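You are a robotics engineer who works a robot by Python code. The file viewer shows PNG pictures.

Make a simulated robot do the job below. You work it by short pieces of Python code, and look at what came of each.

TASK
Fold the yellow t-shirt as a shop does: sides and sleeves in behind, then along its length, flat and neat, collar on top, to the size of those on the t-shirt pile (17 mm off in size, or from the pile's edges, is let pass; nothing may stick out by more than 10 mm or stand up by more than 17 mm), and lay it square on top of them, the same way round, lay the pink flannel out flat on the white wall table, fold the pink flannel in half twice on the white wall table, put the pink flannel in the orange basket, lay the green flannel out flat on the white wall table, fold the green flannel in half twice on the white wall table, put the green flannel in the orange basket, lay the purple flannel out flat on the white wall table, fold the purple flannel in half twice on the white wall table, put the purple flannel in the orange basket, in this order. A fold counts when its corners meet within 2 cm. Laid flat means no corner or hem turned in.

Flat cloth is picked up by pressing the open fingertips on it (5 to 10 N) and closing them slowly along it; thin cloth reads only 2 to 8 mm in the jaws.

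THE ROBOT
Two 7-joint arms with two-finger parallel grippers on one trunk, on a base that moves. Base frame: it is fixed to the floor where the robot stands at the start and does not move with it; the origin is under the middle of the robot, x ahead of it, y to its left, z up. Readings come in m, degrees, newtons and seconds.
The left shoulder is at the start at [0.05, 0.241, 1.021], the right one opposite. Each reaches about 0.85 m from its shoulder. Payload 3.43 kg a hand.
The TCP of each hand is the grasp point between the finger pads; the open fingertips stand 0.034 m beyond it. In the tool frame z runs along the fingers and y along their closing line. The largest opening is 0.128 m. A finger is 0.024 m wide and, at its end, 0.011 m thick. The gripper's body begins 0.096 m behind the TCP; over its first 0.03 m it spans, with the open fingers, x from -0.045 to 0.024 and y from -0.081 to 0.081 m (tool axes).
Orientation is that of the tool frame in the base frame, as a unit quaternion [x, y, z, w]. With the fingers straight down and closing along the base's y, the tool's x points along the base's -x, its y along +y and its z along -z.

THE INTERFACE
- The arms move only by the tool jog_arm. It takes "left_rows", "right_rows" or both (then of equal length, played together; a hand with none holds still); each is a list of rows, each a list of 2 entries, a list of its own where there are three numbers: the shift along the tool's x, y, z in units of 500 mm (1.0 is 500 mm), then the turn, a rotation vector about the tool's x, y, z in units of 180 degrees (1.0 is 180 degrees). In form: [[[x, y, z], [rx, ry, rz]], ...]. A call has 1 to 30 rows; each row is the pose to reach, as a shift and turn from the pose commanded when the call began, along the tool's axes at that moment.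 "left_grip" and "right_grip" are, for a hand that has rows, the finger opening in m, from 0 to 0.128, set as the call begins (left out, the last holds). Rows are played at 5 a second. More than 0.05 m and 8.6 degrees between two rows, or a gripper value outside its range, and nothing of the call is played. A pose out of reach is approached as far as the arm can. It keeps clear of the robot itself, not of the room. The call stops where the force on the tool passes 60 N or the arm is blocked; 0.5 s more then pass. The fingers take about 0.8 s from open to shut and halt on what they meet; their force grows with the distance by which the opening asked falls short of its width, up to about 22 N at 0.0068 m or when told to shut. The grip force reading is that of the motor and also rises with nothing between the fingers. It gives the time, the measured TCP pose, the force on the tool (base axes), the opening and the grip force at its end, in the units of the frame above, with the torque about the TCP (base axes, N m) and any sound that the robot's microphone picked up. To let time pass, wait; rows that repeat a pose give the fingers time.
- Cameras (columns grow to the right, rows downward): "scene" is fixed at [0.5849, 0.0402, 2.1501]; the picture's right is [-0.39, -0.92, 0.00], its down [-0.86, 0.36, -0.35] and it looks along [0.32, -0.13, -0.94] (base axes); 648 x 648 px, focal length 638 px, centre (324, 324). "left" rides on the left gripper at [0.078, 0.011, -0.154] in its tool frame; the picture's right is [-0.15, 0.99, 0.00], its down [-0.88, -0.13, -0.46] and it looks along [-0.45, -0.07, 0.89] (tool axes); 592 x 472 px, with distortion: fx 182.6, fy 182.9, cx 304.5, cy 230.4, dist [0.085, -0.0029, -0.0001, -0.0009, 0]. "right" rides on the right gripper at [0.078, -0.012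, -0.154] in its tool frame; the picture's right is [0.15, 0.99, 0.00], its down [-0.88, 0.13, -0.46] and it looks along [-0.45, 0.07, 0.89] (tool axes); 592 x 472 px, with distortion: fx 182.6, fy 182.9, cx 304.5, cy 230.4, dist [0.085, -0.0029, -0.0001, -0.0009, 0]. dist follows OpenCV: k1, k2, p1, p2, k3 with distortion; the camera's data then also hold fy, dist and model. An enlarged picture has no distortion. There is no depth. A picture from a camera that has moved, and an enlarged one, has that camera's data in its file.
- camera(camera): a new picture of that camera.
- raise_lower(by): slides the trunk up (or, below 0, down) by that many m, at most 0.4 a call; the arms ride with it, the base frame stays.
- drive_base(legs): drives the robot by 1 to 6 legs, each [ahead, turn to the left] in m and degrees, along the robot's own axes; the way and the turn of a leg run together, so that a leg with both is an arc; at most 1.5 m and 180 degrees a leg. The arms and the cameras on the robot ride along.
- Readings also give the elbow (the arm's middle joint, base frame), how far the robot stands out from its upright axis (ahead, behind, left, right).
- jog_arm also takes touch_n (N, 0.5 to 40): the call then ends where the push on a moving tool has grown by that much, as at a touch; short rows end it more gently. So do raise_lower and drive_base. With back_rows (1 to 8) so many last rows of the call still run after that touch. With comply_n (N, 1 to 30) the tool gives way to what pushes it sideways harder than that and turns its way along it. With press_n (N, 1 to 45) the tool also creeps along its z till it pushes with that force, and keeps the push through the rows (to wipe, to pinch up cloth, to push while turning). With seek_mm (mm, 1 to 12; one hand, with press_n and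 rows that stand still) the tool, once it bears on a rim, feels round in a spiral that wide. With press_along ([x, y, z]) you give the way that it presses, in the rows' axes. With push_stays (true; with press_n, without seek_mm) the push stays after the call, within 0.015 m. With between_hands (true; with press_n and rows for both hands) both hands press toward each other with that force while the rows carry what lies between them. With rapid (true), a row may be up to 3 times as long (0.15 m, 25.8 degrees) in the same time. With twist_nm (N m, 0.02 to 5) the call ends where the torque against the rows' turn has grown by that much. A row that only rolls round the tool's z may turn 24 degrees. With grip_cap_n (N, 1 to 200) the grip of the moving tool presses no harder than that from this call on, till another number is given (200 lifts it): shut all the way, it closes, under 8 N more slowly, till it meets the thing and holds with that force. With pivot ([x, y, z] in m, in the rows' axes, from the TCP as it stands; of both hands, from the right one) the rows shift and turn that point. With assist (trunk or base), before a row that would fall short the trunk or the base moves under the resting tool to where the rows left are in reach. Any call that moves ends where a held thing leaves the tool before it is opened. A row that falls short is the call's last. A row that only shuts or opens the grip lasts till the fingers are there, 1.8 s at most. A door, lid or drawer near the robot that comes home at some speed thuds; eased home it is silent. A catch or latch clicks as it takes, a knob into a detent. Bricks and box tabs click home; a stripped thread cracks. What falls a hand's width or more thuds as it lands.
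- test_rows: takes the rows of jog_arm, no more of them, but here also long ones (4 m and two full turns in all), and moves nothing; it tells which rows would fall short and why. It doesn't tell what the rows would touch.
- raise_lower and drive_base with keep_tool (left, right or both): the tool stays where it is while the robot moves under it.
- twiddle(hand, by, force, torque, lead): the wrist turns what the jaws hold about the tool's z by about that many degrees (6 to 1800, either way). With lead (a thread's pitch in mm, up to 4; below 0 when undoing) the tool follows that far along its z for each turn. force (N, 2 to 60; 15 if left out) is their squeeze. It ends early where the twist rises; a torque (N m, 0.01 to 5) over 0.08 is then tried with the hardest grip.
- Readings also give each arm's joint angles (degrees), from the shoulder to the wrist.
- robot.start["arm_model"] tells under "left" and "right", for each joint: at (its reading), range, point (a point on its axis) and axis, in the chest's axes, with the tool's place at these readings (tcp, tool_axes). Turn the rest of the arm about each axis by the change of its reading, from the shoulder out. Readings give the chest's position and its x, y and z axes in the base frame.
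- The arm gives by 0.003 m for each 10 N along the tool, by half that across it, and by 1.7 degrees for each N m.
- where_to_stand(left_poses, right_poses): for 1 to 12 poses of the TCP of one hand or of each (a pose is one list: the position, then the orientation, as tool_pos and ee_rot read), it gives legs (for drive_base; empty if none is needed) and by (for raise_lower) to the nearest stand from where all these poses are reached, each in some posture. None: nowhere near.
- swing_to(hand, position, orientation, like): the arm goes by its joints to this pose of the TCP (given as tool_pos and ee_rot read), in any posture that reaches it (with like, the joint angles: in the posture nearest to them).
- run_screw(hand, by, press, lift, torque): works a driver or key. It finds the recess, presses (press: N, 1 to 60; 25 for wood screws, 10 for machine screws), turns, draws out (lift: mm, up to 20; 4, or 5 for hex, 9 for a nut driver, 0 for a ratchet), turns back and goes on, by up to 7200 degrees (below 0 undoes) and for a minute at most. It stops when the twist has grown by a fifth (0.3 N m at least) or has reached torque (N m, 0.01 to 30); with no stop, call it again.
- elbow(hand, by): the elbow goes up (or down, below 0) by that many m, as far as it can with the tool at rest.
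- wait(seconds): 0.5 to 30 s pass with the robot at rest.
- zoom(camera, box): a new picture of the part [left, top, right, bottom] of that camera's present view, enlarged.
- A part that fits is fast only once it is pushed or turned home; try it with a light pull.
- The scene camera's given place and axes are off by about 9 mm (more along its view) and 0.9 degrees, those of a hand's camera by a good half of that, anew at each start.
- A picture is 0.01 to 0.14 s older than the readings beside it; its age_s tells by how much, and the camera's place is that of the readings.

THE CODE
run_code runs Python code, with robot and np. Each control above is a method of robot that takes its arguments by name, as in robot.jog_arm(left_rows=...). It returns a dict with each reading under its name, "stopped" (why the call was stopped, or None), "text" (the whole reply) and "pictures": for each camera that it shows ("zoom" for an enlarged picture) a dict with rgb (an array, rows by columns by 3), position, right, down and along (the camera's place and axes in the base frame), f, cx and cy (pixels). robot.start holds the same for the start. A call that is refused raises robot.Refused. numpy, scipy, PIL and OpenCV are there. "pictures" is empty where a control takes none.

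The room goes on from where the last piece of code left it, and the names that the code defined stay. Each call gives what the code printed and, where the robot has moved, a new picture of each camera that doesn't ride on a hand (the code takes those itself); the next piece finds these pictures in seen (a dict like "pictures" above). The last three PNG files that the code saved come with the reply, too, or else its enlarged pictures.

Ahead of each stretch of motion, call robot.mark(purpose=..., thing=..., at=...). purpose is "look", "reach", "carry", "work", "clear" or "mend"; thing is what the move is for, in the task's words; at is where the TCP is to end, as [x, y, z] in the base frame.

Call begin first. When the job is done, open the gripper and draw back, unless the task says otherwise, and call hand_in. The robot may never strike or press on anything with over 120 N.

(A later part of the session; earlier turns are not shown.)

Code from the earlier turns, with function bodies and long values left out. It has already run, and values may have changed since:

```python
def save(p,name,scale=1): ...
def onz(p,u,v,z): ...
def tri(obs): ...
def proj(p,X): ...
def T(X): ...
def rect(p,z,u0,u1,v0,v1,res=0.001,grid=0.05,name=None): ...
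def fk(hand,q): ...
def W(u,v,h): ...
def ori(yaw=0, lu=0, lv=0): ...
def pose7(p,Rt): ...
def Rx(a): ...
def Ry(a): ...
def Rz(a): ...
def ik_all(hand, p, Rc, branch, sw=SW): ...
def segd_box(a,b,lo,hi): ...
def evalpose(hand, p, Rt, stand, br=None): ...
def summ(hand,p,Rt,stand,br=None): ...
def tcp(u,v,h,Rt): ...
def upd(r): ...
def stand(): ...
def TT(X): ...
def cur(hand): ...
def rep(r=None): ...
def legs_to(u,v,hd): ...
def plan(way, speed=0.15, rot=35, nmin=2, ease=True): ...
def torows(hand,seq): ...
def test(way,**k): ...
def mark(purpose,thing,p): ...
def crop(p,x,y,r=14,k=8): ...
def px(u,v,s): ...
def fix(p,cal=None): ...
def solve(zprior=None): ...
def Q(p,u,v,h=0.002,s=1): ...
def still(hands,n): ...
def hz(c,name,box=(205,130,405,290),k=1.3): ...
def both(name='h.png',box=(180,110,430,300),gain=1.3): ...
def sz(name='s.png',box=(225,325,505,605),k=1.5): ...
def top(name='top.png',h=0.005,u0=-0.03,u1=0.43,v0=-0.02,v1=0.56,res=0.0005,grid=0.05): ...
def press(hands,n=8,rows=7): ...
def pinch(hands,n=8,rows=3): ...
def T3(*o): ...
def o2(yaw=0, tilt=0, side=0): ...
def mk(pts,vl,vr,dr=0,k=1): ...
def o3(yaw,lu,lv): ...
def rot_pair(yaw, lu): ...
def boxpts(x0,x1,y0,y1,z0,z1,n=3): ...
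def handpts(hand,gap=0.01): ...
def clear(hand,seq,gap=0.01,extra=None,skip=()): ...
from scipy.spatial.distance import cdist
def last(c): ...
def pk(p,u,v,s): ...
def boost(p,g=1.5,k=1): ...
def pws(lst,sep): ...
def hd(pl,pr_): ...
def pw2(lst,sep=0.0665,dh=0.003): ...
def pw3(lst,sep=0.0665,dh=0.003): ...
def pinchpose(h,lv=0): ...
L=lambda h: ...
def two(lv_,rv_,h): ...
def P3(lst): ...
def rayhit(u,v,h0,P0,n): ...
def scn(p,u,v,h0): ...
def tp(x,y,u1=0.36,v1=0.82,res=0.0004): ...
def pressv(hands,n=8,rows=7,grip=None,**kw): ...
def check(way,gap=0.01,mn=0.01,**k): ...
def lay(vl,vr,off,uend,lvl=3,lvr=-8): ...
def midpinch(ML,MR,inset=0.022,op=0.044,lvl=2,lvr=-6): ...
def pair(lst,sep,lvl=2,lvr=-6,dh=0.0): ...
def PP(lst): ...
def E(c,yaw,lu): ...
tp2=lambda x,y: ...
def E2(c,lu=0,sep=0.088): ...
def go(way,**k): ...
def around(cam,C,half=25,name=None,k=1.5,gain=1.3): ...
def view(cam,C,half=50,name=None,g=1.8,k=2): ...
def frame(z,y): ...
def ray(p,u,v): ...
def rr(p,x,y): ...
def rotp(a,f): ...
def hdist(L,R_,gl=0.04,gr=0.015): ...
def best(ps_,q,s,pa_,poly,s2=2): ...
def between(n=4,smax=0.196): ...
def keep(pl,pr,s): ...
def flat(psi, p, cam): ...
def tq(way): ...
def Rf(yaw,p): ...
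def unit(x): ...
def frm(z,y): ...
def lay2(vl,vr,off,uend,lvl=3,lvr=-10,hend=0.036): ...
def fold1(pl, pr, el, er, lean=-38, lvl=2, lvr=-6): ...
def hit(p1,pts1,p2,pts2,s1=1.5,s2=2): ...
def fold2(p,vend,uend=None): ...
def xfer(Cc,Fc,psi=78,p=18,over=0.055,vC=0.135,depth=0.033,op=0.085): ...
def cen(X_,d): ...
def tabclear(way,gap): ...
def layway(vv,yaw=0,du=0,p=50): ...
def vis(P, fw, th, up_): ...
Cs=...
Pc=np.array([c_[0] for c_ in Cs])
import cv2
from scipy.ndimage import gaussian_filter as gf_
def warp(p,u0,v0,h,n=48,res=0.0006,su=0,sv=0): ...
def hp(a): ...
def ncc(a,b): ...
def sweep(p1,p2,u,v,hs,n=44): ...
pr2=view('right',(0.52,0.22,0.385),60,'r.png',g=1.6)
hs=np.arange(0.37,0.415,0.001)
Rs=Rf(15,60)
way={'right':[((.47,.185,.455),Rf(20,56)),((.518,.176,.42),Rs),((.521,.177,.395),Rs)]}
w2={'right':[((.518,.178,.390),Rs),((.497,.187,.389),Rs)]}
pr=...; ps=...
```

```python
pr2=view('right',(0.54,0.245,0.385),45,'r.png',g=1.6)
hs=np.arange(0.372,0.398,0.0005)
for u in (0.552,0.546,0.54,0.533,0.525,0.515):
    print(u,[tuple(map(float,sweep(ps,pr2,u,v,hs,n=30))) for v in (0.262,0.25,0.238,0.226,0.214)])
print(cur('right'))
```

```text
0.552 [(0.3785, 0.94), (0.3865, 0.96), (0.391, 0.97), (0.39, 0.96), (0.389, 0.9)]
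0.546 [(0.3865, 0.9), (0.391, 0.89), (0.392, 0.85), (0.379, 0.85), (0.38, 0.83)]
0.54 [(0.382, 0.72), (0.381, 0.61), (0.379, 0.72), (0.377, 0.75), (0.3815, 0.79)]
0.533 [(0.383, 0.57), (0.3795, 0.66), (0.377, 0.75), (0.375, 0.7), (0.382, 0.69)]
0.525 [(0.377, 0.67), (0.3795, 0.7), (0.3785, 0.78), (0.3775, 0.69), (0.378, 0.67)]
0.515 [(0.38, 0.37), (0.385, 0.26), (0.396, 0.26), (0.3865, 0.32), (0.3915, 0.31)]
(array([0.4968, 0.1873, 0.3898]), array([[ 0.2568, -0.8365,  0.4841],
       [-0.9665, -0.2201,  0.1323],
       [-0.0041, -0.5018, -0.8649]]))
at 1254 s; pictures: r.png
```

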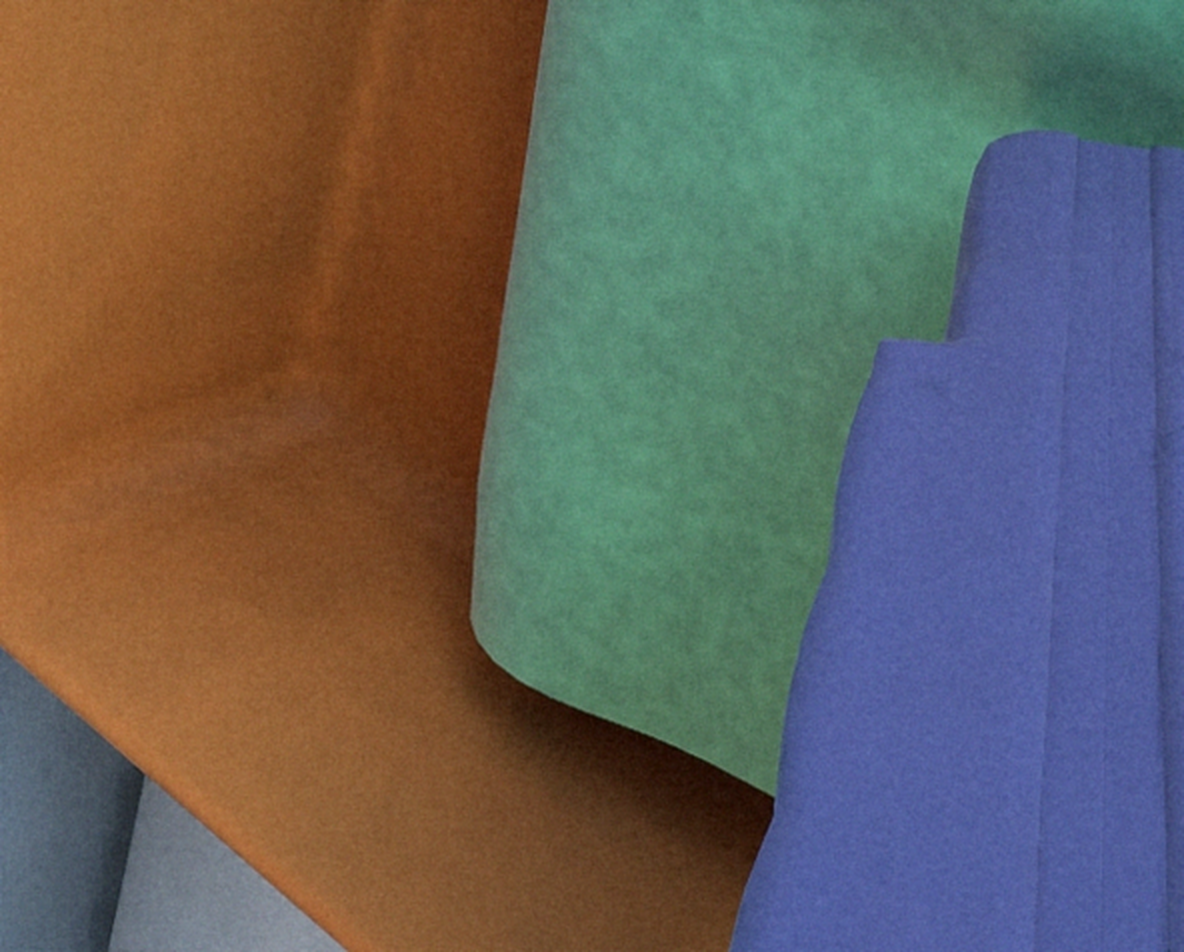

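```python
Rs=Rf(15,58)
c=cur('right')[0]
way={'right':[(c+[0.003,0.002,0.018],Rs),((.535,.22,.412),Rs),((.556,.238,.398),Rs),((.557,.238,.387),Rs)]}
w2={'right':[((.555,.238,.3835),Rs),((.536,.242,.383),Rs)]}
print(tq({'right':way['right']+w2['right']}))
if check(way,0.0,skip=('basket',)):
    mark('mend','green flannel',(.536,.242,.383))
    r=go(way,speed=0.07,quiet=True)
    r=go(w2,speed=0.02,ease=False)
    pr=view('right',(0.475,0.255,0.375),70,'r.png',g=1.6)
    ps=view('scene',(0.5,0.22,0.37),55,'s.png')
```

```text
ok
right {'shelf': (0.019, 'fing', 5), 'back': (0.039, 'fing', 5)}
hands 0.167 4 of 6
6 rows; every row is in reach
stopped: None t 1258.0 {"right joints allow a turn about the tool's z of": [40.0, -300.0], 'stops so far': 1}
stand [-0.162  0.146  8.2    1.221] out [0.72, 0.28, 0.59, 0.29]
left tip [0.3696 0.419  0.5055] z [ 0.75 -0.5  -0.43] x [0.62 0.3  0.73] gap 0.0499 gf 0.0 F [ 0.1  1.7 -1.7] el [-0.07  0.69  0.5 ] q [ 106   71  -79  108  106  -49 -145]
right tip [0.5363 0.2415 0.3832] z [ 0.51  0.14 -0.85] x [ 0.27 -0.96  0.  ] gap 0.0 gf 17.3 F [-0.3  0.2  1. ] el [ 0.21 -0.02  0.54] q [ 105   -1  -86   45 -102   78  130]
at 1258 s; pictures: scene, r.png, s.png
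```

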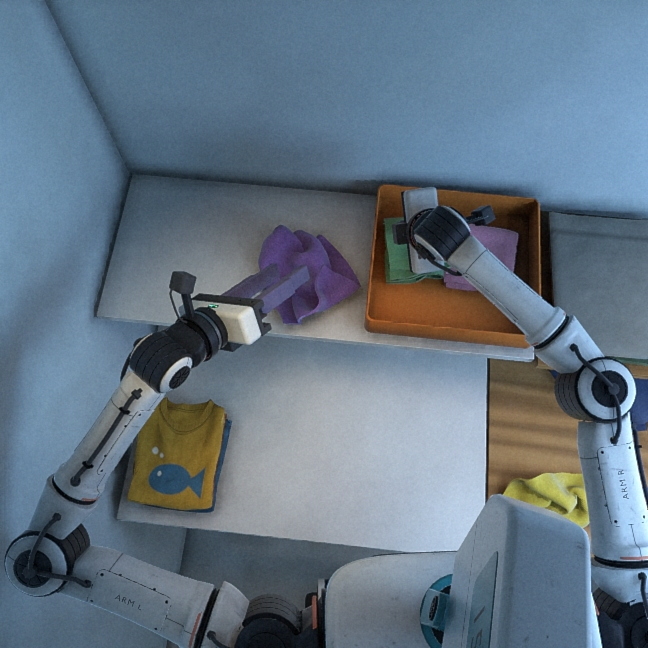

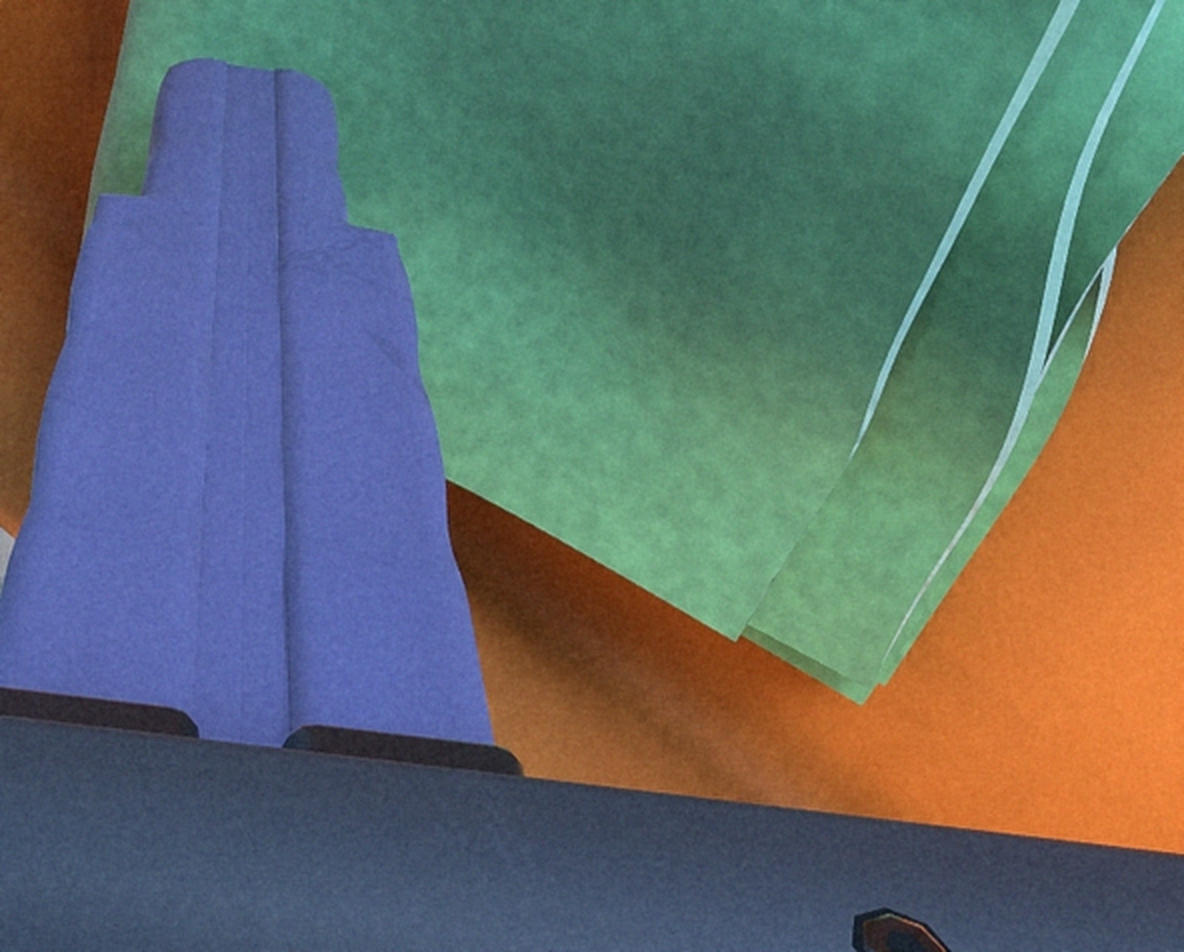

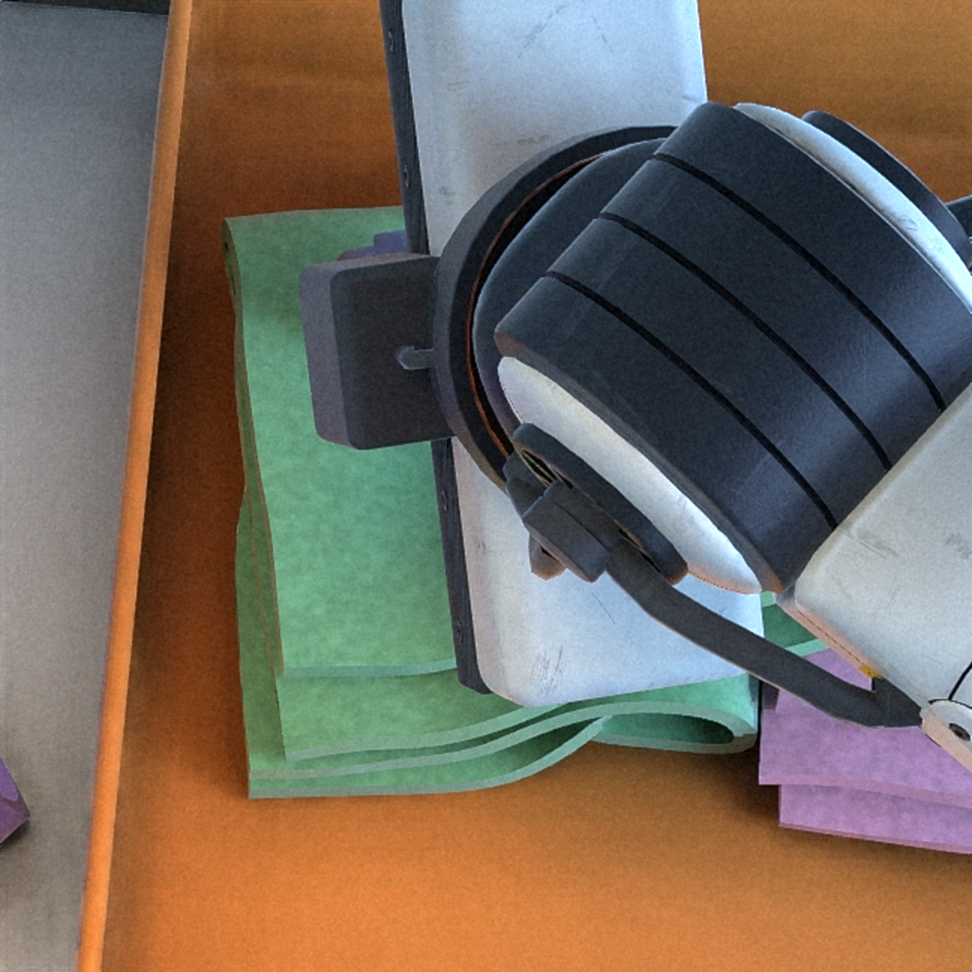

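```python
w2={'right':[((.5362,.2415,.3790),Rs),((.526,.243,.3788),Rs)]}
mark('mend','green flannel',(.526,.243,.379))
r=go(w2,speed=0.012,ease=False)
pr=view('right',(0.475,0.255,0.375),70,'r.png',g=1.6)
ps=view('scene',(0.5,0.22,0.37),55,'s.png')
```

```text
stopped: None t 1259.8 {"right joints allow a turn about the tool's z of": [40.0, -300.0], 'stops so far': 1}
stand [-0.162  0.146  8.2    1.221] out [0.71, 0.28, 0.59, 0.29]
left tip [0.3697 0.419  0.5054] z [ 0.75 -0.5  -0.43] x [0.62 0.3  0.73] gap 0.0499 gf 0.1 F [-0.2  1.4 -1. ] el [-0.07  0.69  0.5 ] q [ 106   71  -79  108  106  -49 -145]
right tip [0.5263 0.2434 0.3793] z [ 0.51  0.13 -0.85] x [ 0.26 -0.97  0.  ] gap 0.0 gf 17.7 F [-0.1  1.8  2.3] el [ 0.21 -0.03  0.54] q [ 105    0  -87   48 -102   78  132]
at 1260 s; pictures: scene, r.png, s.png
```

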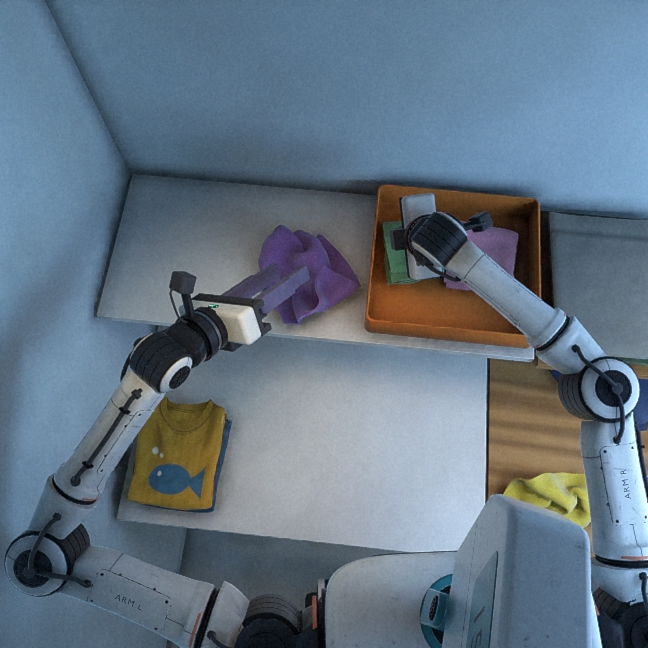

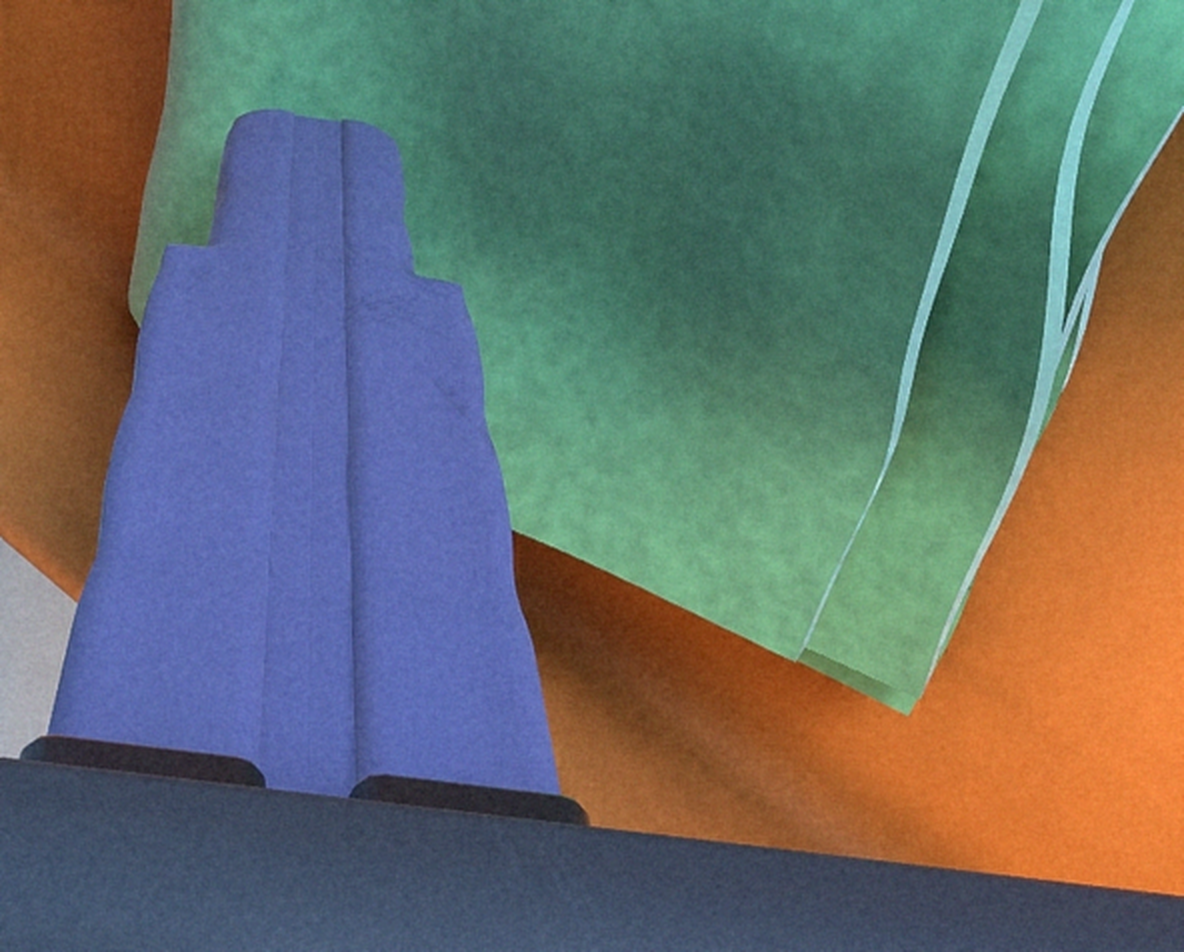

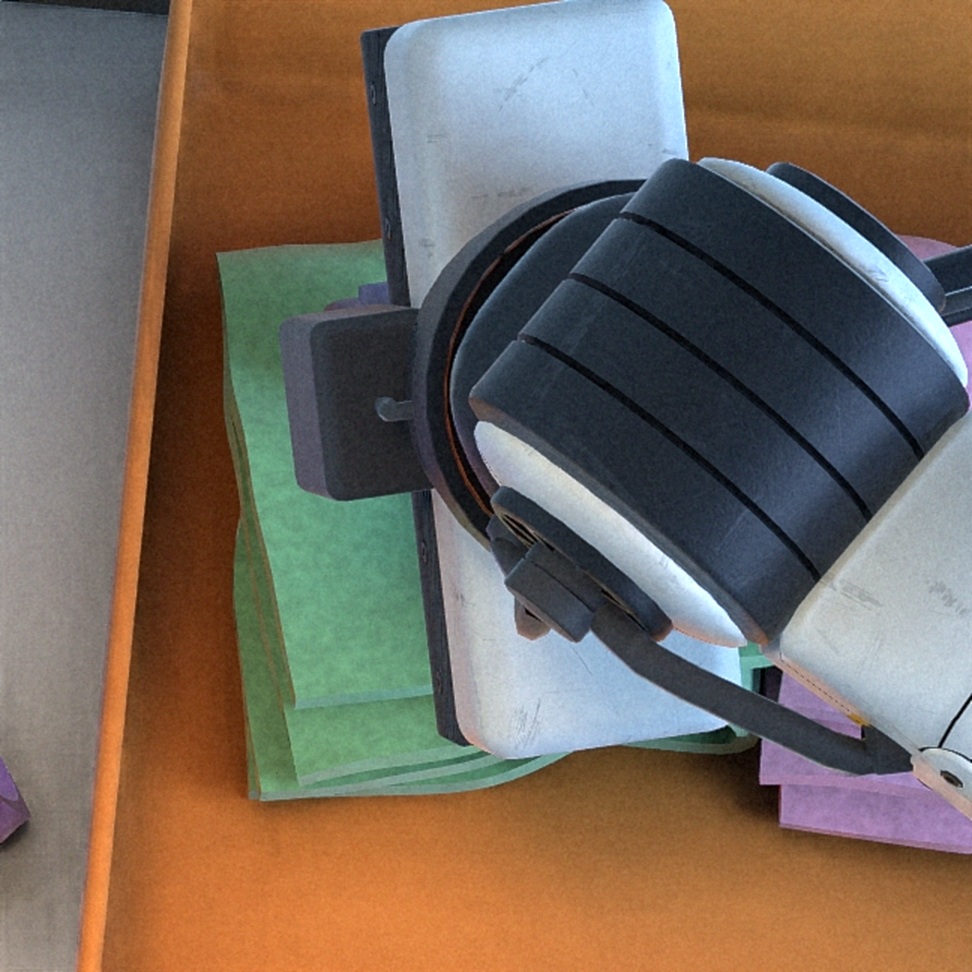

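```python
c=cur('right')[0]
way={'right':[(c+[0.0,0,0.02],Rs),((.49,.225,.44),Rf(20,55)),((.39,.20,.47),Rf(30,48))]}
if check(way,0.0,skip=('basket',)):
    mark('clear','green flannel',(.39,.20,.47))
    r=go(way,speed=0.12,grip={'right':0.026})
    pr=view('right',(0.465,0.265,0.37),55,'r.png',g=1.6)
    ps=view('scene',(0.5,0.22,0.37),55,'s.png')
    pl_=view('left',(0.43,0.39,0.385),75,'l.png',g=1.6)
```

```text
right {'shelf': (0.02, 'fing', 0)}
hands 0.154 0 of 9
9 rows; every row is in reach
stopped: None t 1262.2 {"right joints allow a turn about the tool's z of": [30.0, -310.0], 'stops so far': 1}
stand [-0.162  0.146  8.2    1.221] out [0.59, 0.28, 0.59, 0.43]
left tip [0.3697 0.4189 0.5055] z [ 0.75 -0.5  -0.43] x [0.62 0.3  0.73] gap 0.0499 gf 0.1 F [ 0.4  1.3 -2.9] el [-0.07  0.69  0.5 ] q [ 106   71  -79  108  106  -49 -145]
right tip [0.3897 0.1989 0.4697] z [ 0.58  0.34 -0.74] x [ 0.5  -0.87 -0.01] gap 0.0259 gf 0.1 F [-0.5  0.9  1.7] el [ 0.2  -0.18  0.58] q [ 113   27  -79  100 -100   81  144]
at 1262 s; pictures: scene, r.png, s.png, l.png
```

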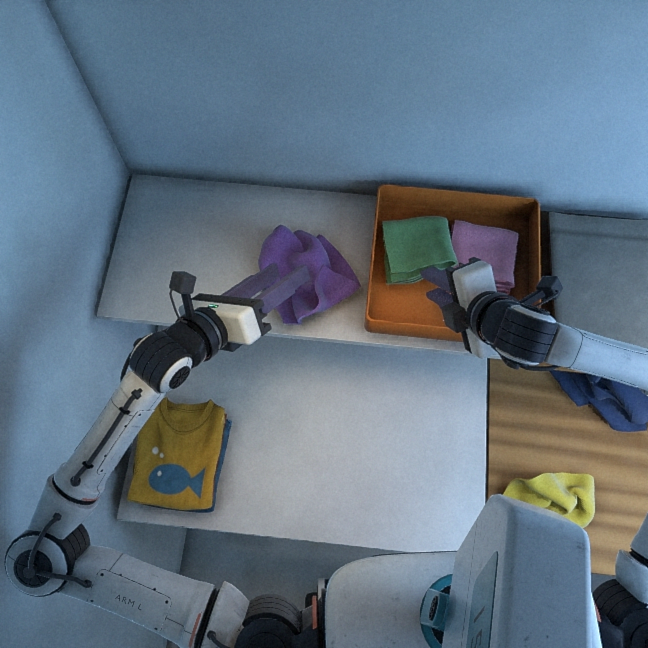

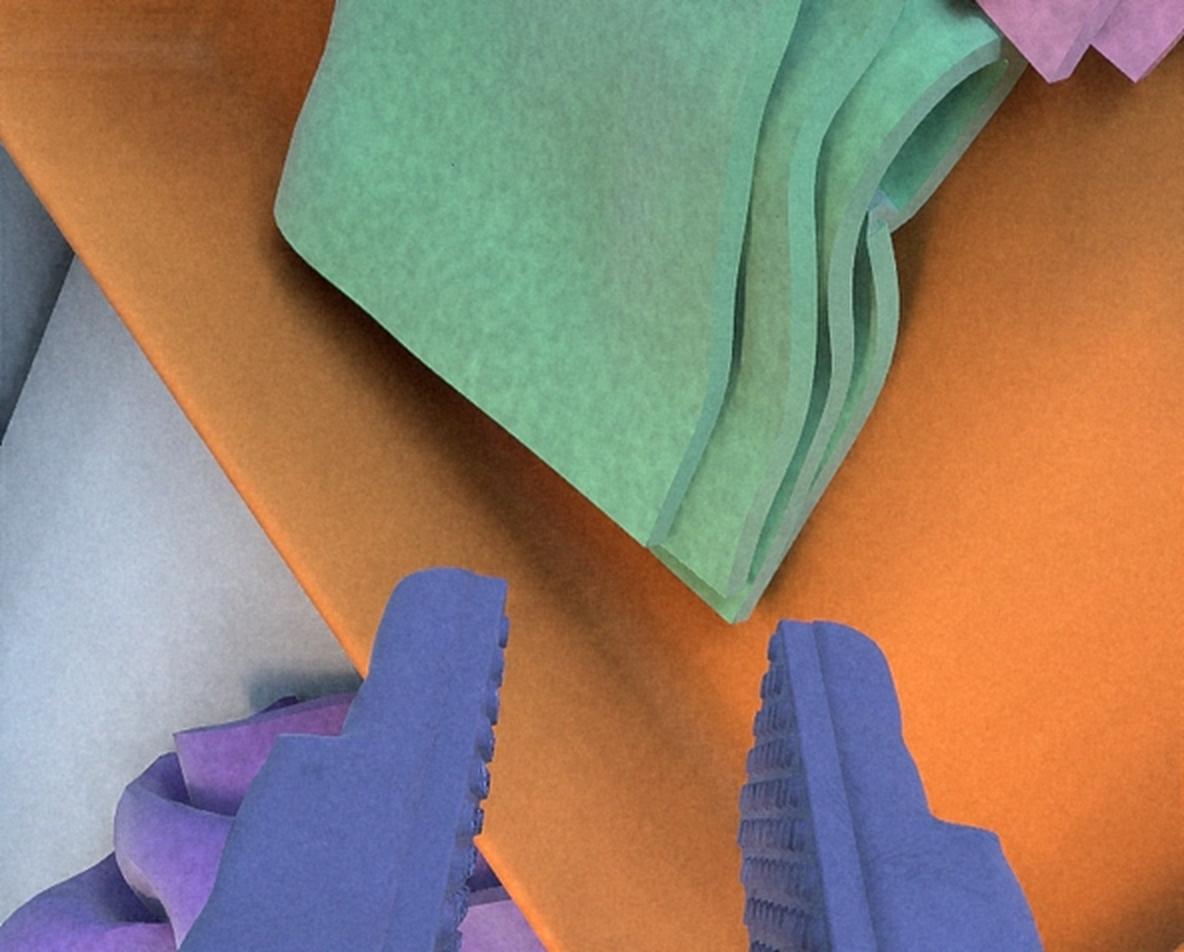

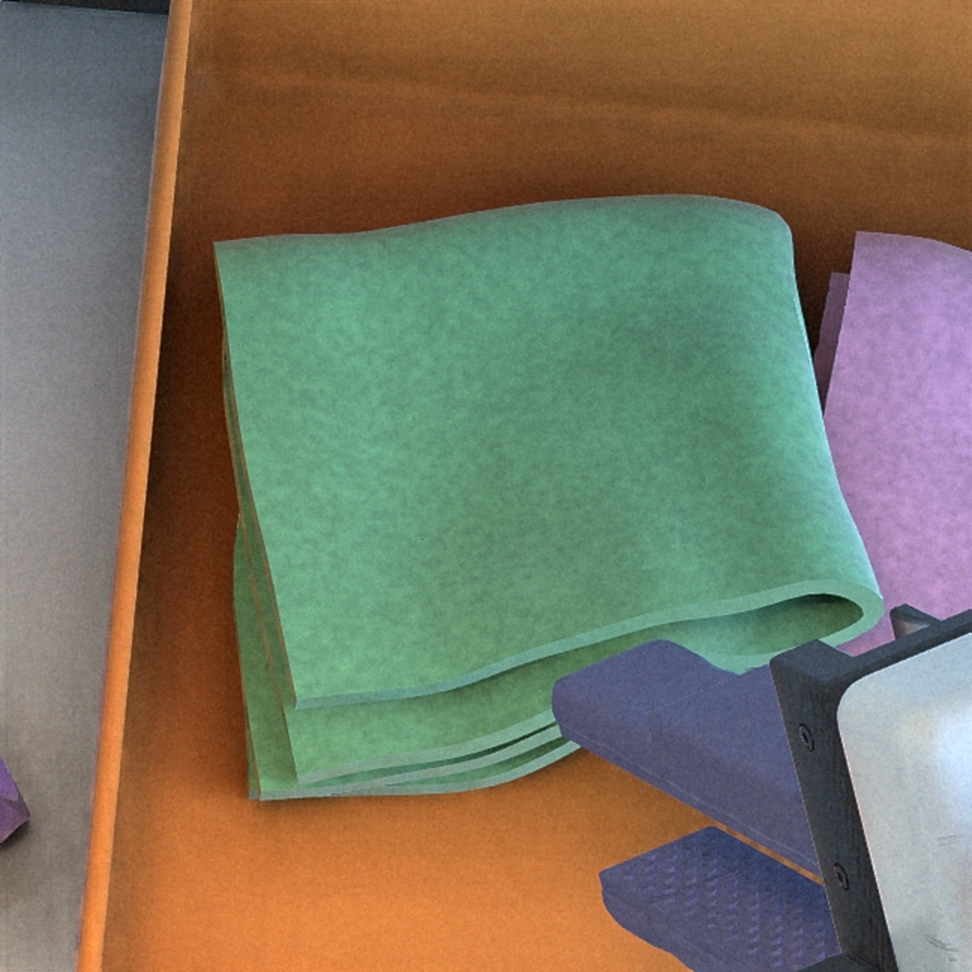

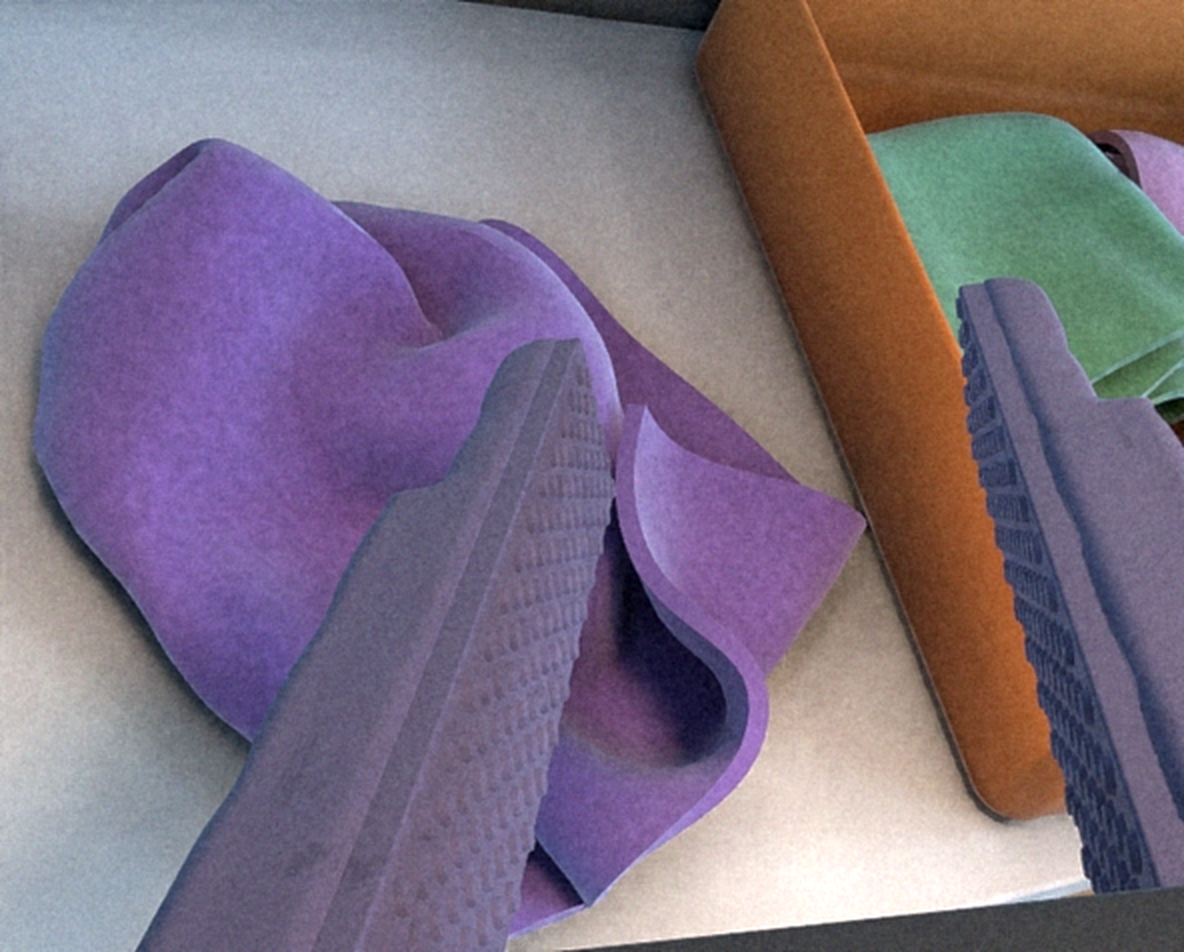

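```python
Cs=[T3(pk(ps,296,704,1.5),pk(pr,651,546,2)),T3(pk(ps,300,780,1.5),pk(pr,731,596,2)),T3(pk(ps,260,797,1.5),pk(pr,735,621,2)),T3(pk(ps,250,797,1.5),pk(pr,742,621,2))]
for c_ in Cs: print(c_)
Pc=np.array([c_[0] for c_ in Cs]);print(np.round(cdist(Pc[:,:2],Pc[:,:2]),4))
psP=view('scene',(0.42,0.39,0.385),55,'s.png')
prP=view('right',(0.42,0.39,0.385),45,'r.png',g=1.6)
plP=pl_
```

```text
(array([0.4448, 0.257 , 0.3776]), [0.0008, 0.0008])
(array([0.431 , 0.2547, 0.3716]), [0.0007, 0.0007])
(array([0.43  , 0.2621, 0.365 ]), [0.0011, 0.0011])
(array([0.431 , 0.2638, 0.3613]), [0.0007, 0.0007])
[[0.     0.014  0.0157 0.0154]
 [0.014  0.     0.0075 0.0091]
 [0.0157 0.0075 0.     0.002 ]
 [0.0154 0.0091 0.002  0.    ]]
at 1262 s; pictures: s.png, r.png
```

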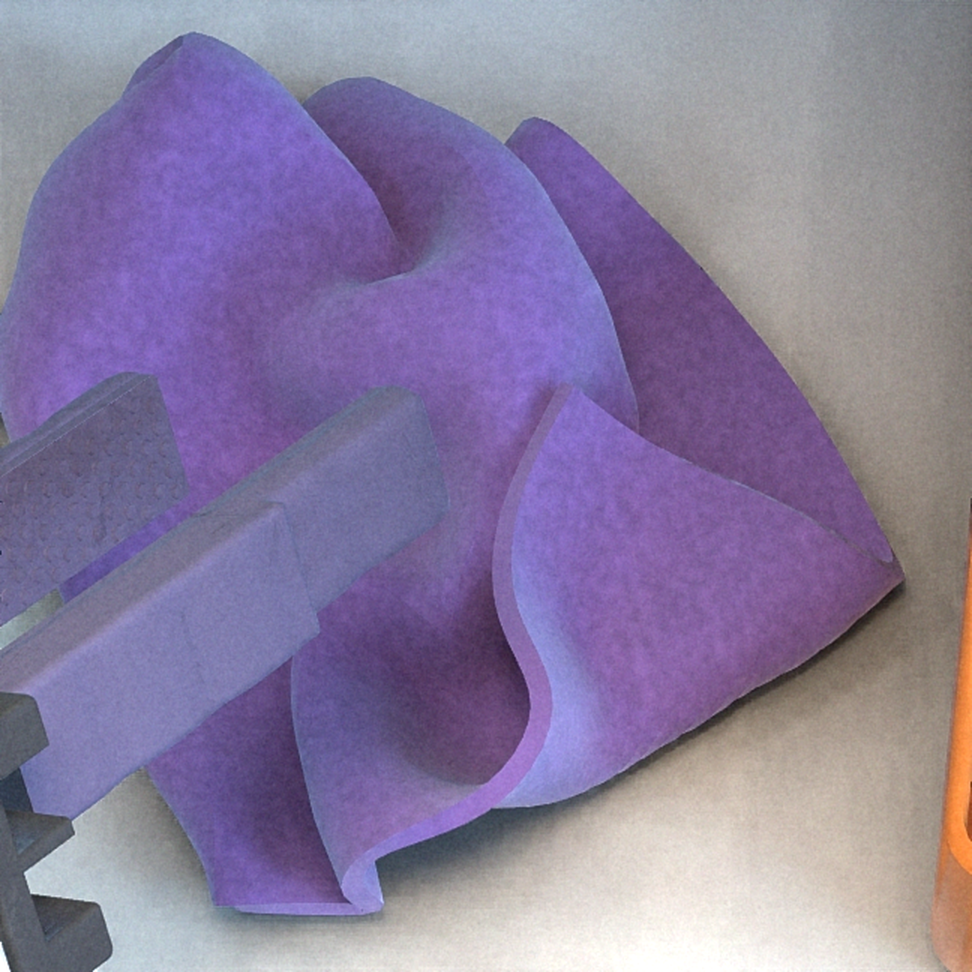

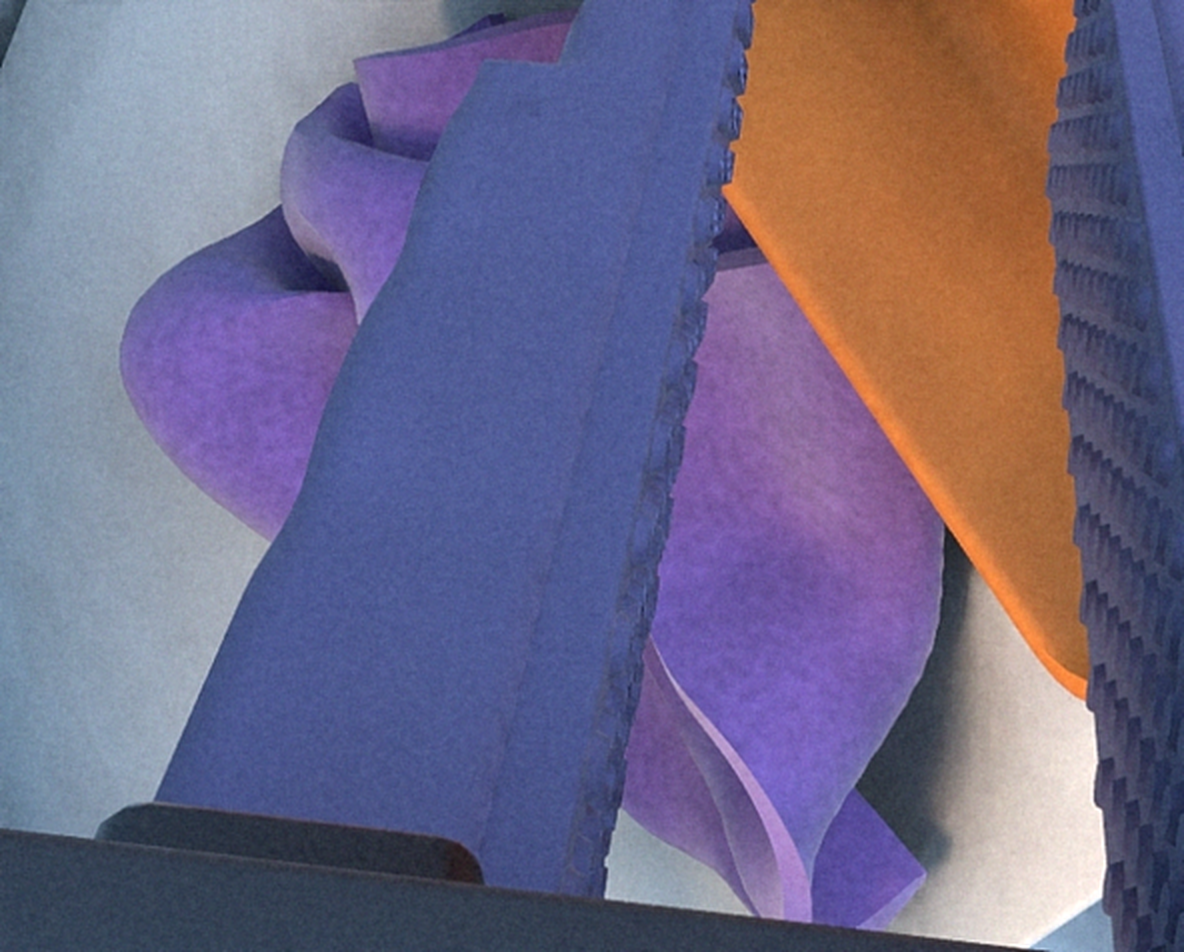

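```python
H1s=[(566,388),(535,440),(512,500),(503,560),(510,615),(535,670),(540,720),(520,768),(470,812),(410,838),(365,865),(350,890)]
H1l=[(636,406),(626,460),(628,520),(648,575),(690,625),(735,660),(757,705),(750,755),(715,798),(660,840),(620,872),(590,902)]
out=hit(psP,H1s,plP,H1l)
print(out)
hs=np.arange(0.36,0.41,0.001)
for u in (0.43,0.42,0.41,0.40):
    print(u,[tuple(map(float,sweep(psP,plP,u,v,hs,n=24))) for v in (0.42,0.41,0.40,0.392,0.372,0.362,0.35)])
```

```text
(566, 388) (array([0.441 , 0.378 , 0.3921]), [0.0002, 0.0002])
(535, 440) (array([0.4294, 0.383 , 0.3913]), [0.0002, 0.0002])
(512, 500) (array([0.4165, 0.3861, 0.3908]), [0.0001, 0.0001])
(503, 560) (array([0.4026, 0.3863, 0.392 ]), [0.0002, 0.0002])
(510, 615) (array([0.39  , 0.3835, 0.3952]), [0.0001, 0.0001])
(535, 670) (array([0.3776, 0.3772, 0.3984]), [0.0002, 0.0002])
(540, 720) (array([0.3672, 0.3751, 0.3987]), [0.0003, 0.0003])
(520, 768) (array([0.3579, 0.378 , 0.3965]), [0.0003, 0.0003])
(470, 812) (array([0.3503, 0.3869, 0.3897]), [0.0001, 0.0001])
(410, 838) (array([0.3457, 0.3982, 0.3845]), [0.0, 0.0])
(365, 865) (array([0.3418, 0.4066, 0.3787]), [0.0002, 0.0002])
(350, 890) (array([0.3398, 0.4096, 0.3701]), [0.0004, 0.0004])
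None
0.43 [(0.389, 0.68), (0.392, 0.73), (0.394, 0.38), (0.38, 0.43), (0.407, 0.68), (0.392, 0.85), (0.383, 0.88)]
0.42 [(0.399, 0.77), (0.378, 0.4), (0.402, 0.58), (0.386, 0.69), (0.389, 0.39), (0.39, 0.47), (0.393, 0.53)]
0.41 [(0.38, 0.52), (0.37, 0.49), (0.386, 0.54), (0.393, 0.75), (0.381, 0.56), (0.4, 0.58), (0.377, 0.47)]
0.4 [(0.403, 0.66), (0.407, 0.57), (0.409, 0.57), (0.391, 0.84), (0.368, 0.61), (0.374, 0.6), (0.403, 0.54)]
at 1262 s; pictures: none, as the robot has not moved
```

```python
G=np.array([0.415,0.377,0.381])
for yaw,lu,lv in [(180,-10,33),(182,-20,33),(188,-25,35),(180,-30,35),(190,-15,30),(175,-20,40)]:
    R_=ori(yaw,lu,lv)
    w={'left':[(G-0.075*R_[:,2],R_),(G,R_)]}
    print(yaw,lu,lv,np.round(R_[:,2],2),np.round(R_[:,0],2),tq(w))
```

```text
180 -10 33 [ 0.15 -0.54 -0.83] [ 0.98 -0.    0.17] ok
182 -20 33 [ 0.29 -0.54 -0.79] [0.95 0.03 0.32] ok
188 -25 35 [ 0.35 -0.57 -0.74] [0.93 0.11 0.35] ok
180 -30 35 [ 0.41 -0.57 -0.71] [ 0.87 -0.    0.5 ] ok
190 -15 30 [ 0.22 -0.5  -0.84] [0.97 0.15 0.17] ok
175 -20 40 [ 0.26 -0.64 -0.72] [ 0.92 -0.07  0.39] ok
at 1262 s; pictures: scene
```

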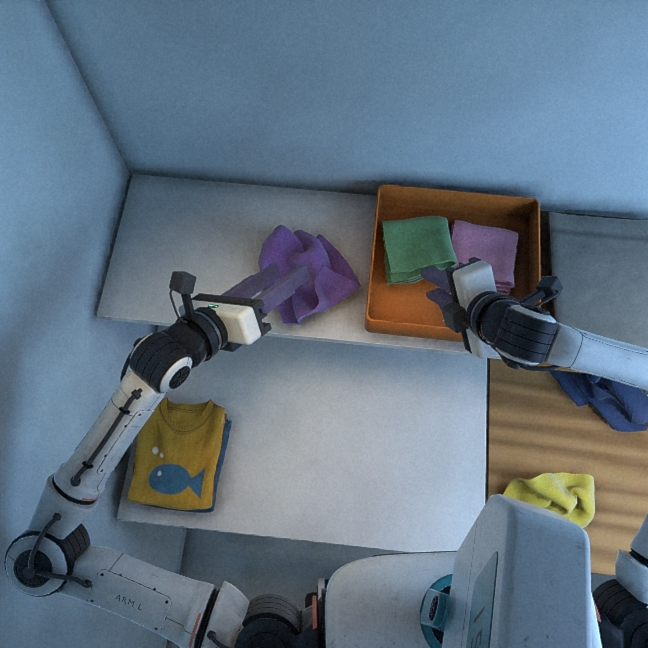

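```python
RG=ori(178,-8,38)
pre=G-0.055*RG[:,2]
way={'left':[((0.395,0.425,0.465),ori(188,-32,35)),(pre,RG)],'right':[((0.31,0.17,0.475),Rf(55,42)),((0.242,0.142,0.46),o2(-92,64))]}
print(pre)
if check(way,0.03):
    mark('reach','purple flannel',G)
    r=go(way,speed=0.12,rot=40,grip={'left':0.03})
    plP2=view('left',(0.415,0.385,0.385),65,'l.png',g=1.7)
    psP2=view('scene',(0.42,0.39,0.385),55,'s.png')
    prP2=view('right',(0.42,0.39,0.385),45,'r.png',g=1.6)
```

```text
[0.409  0.4109 0.4239]
left {'shelf': (0.044, 'fing', 19)}
right {'basket': (0.013, 'fing', 0)}
hands 0.183 0 of 22
22 rows; every row is in reach
stopped: None t 1266.6 {"left joints allow a turn about the tool's z of": [0.0, -350.0], "right joints allow a turn about the tool's z of": [210.0, -160.0], 'stops so far': 1}
stand [-0.162  0.146  8.2    1.221] out [0.7, 0.28, 0.45, 0.58]
left tip [0.4089 0.4116 0.4239] z [ 0.12 -0.62 -0.78] x [ 0.99 -0.03  0.17] gap 0.0299 gf 0.0 F [2.  1.8 0.7] el [0.1  0.57 0.53] q [ 103   32  -78   42  121  -99 -172]
right tip [0.242  0.1431 0.4597] z [ 0.03  0.9  -0.44] x [0.02 0.44 0.9 ] gap 0.0259 gf 0.0 F [-3.4  0.8  1. ] el [ 0.11 -0.34  0.45] q [ 79  64 -53 121 -56  56 -24]
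at 1267 s; pictures: scene, l.png, s.png, r.png
```

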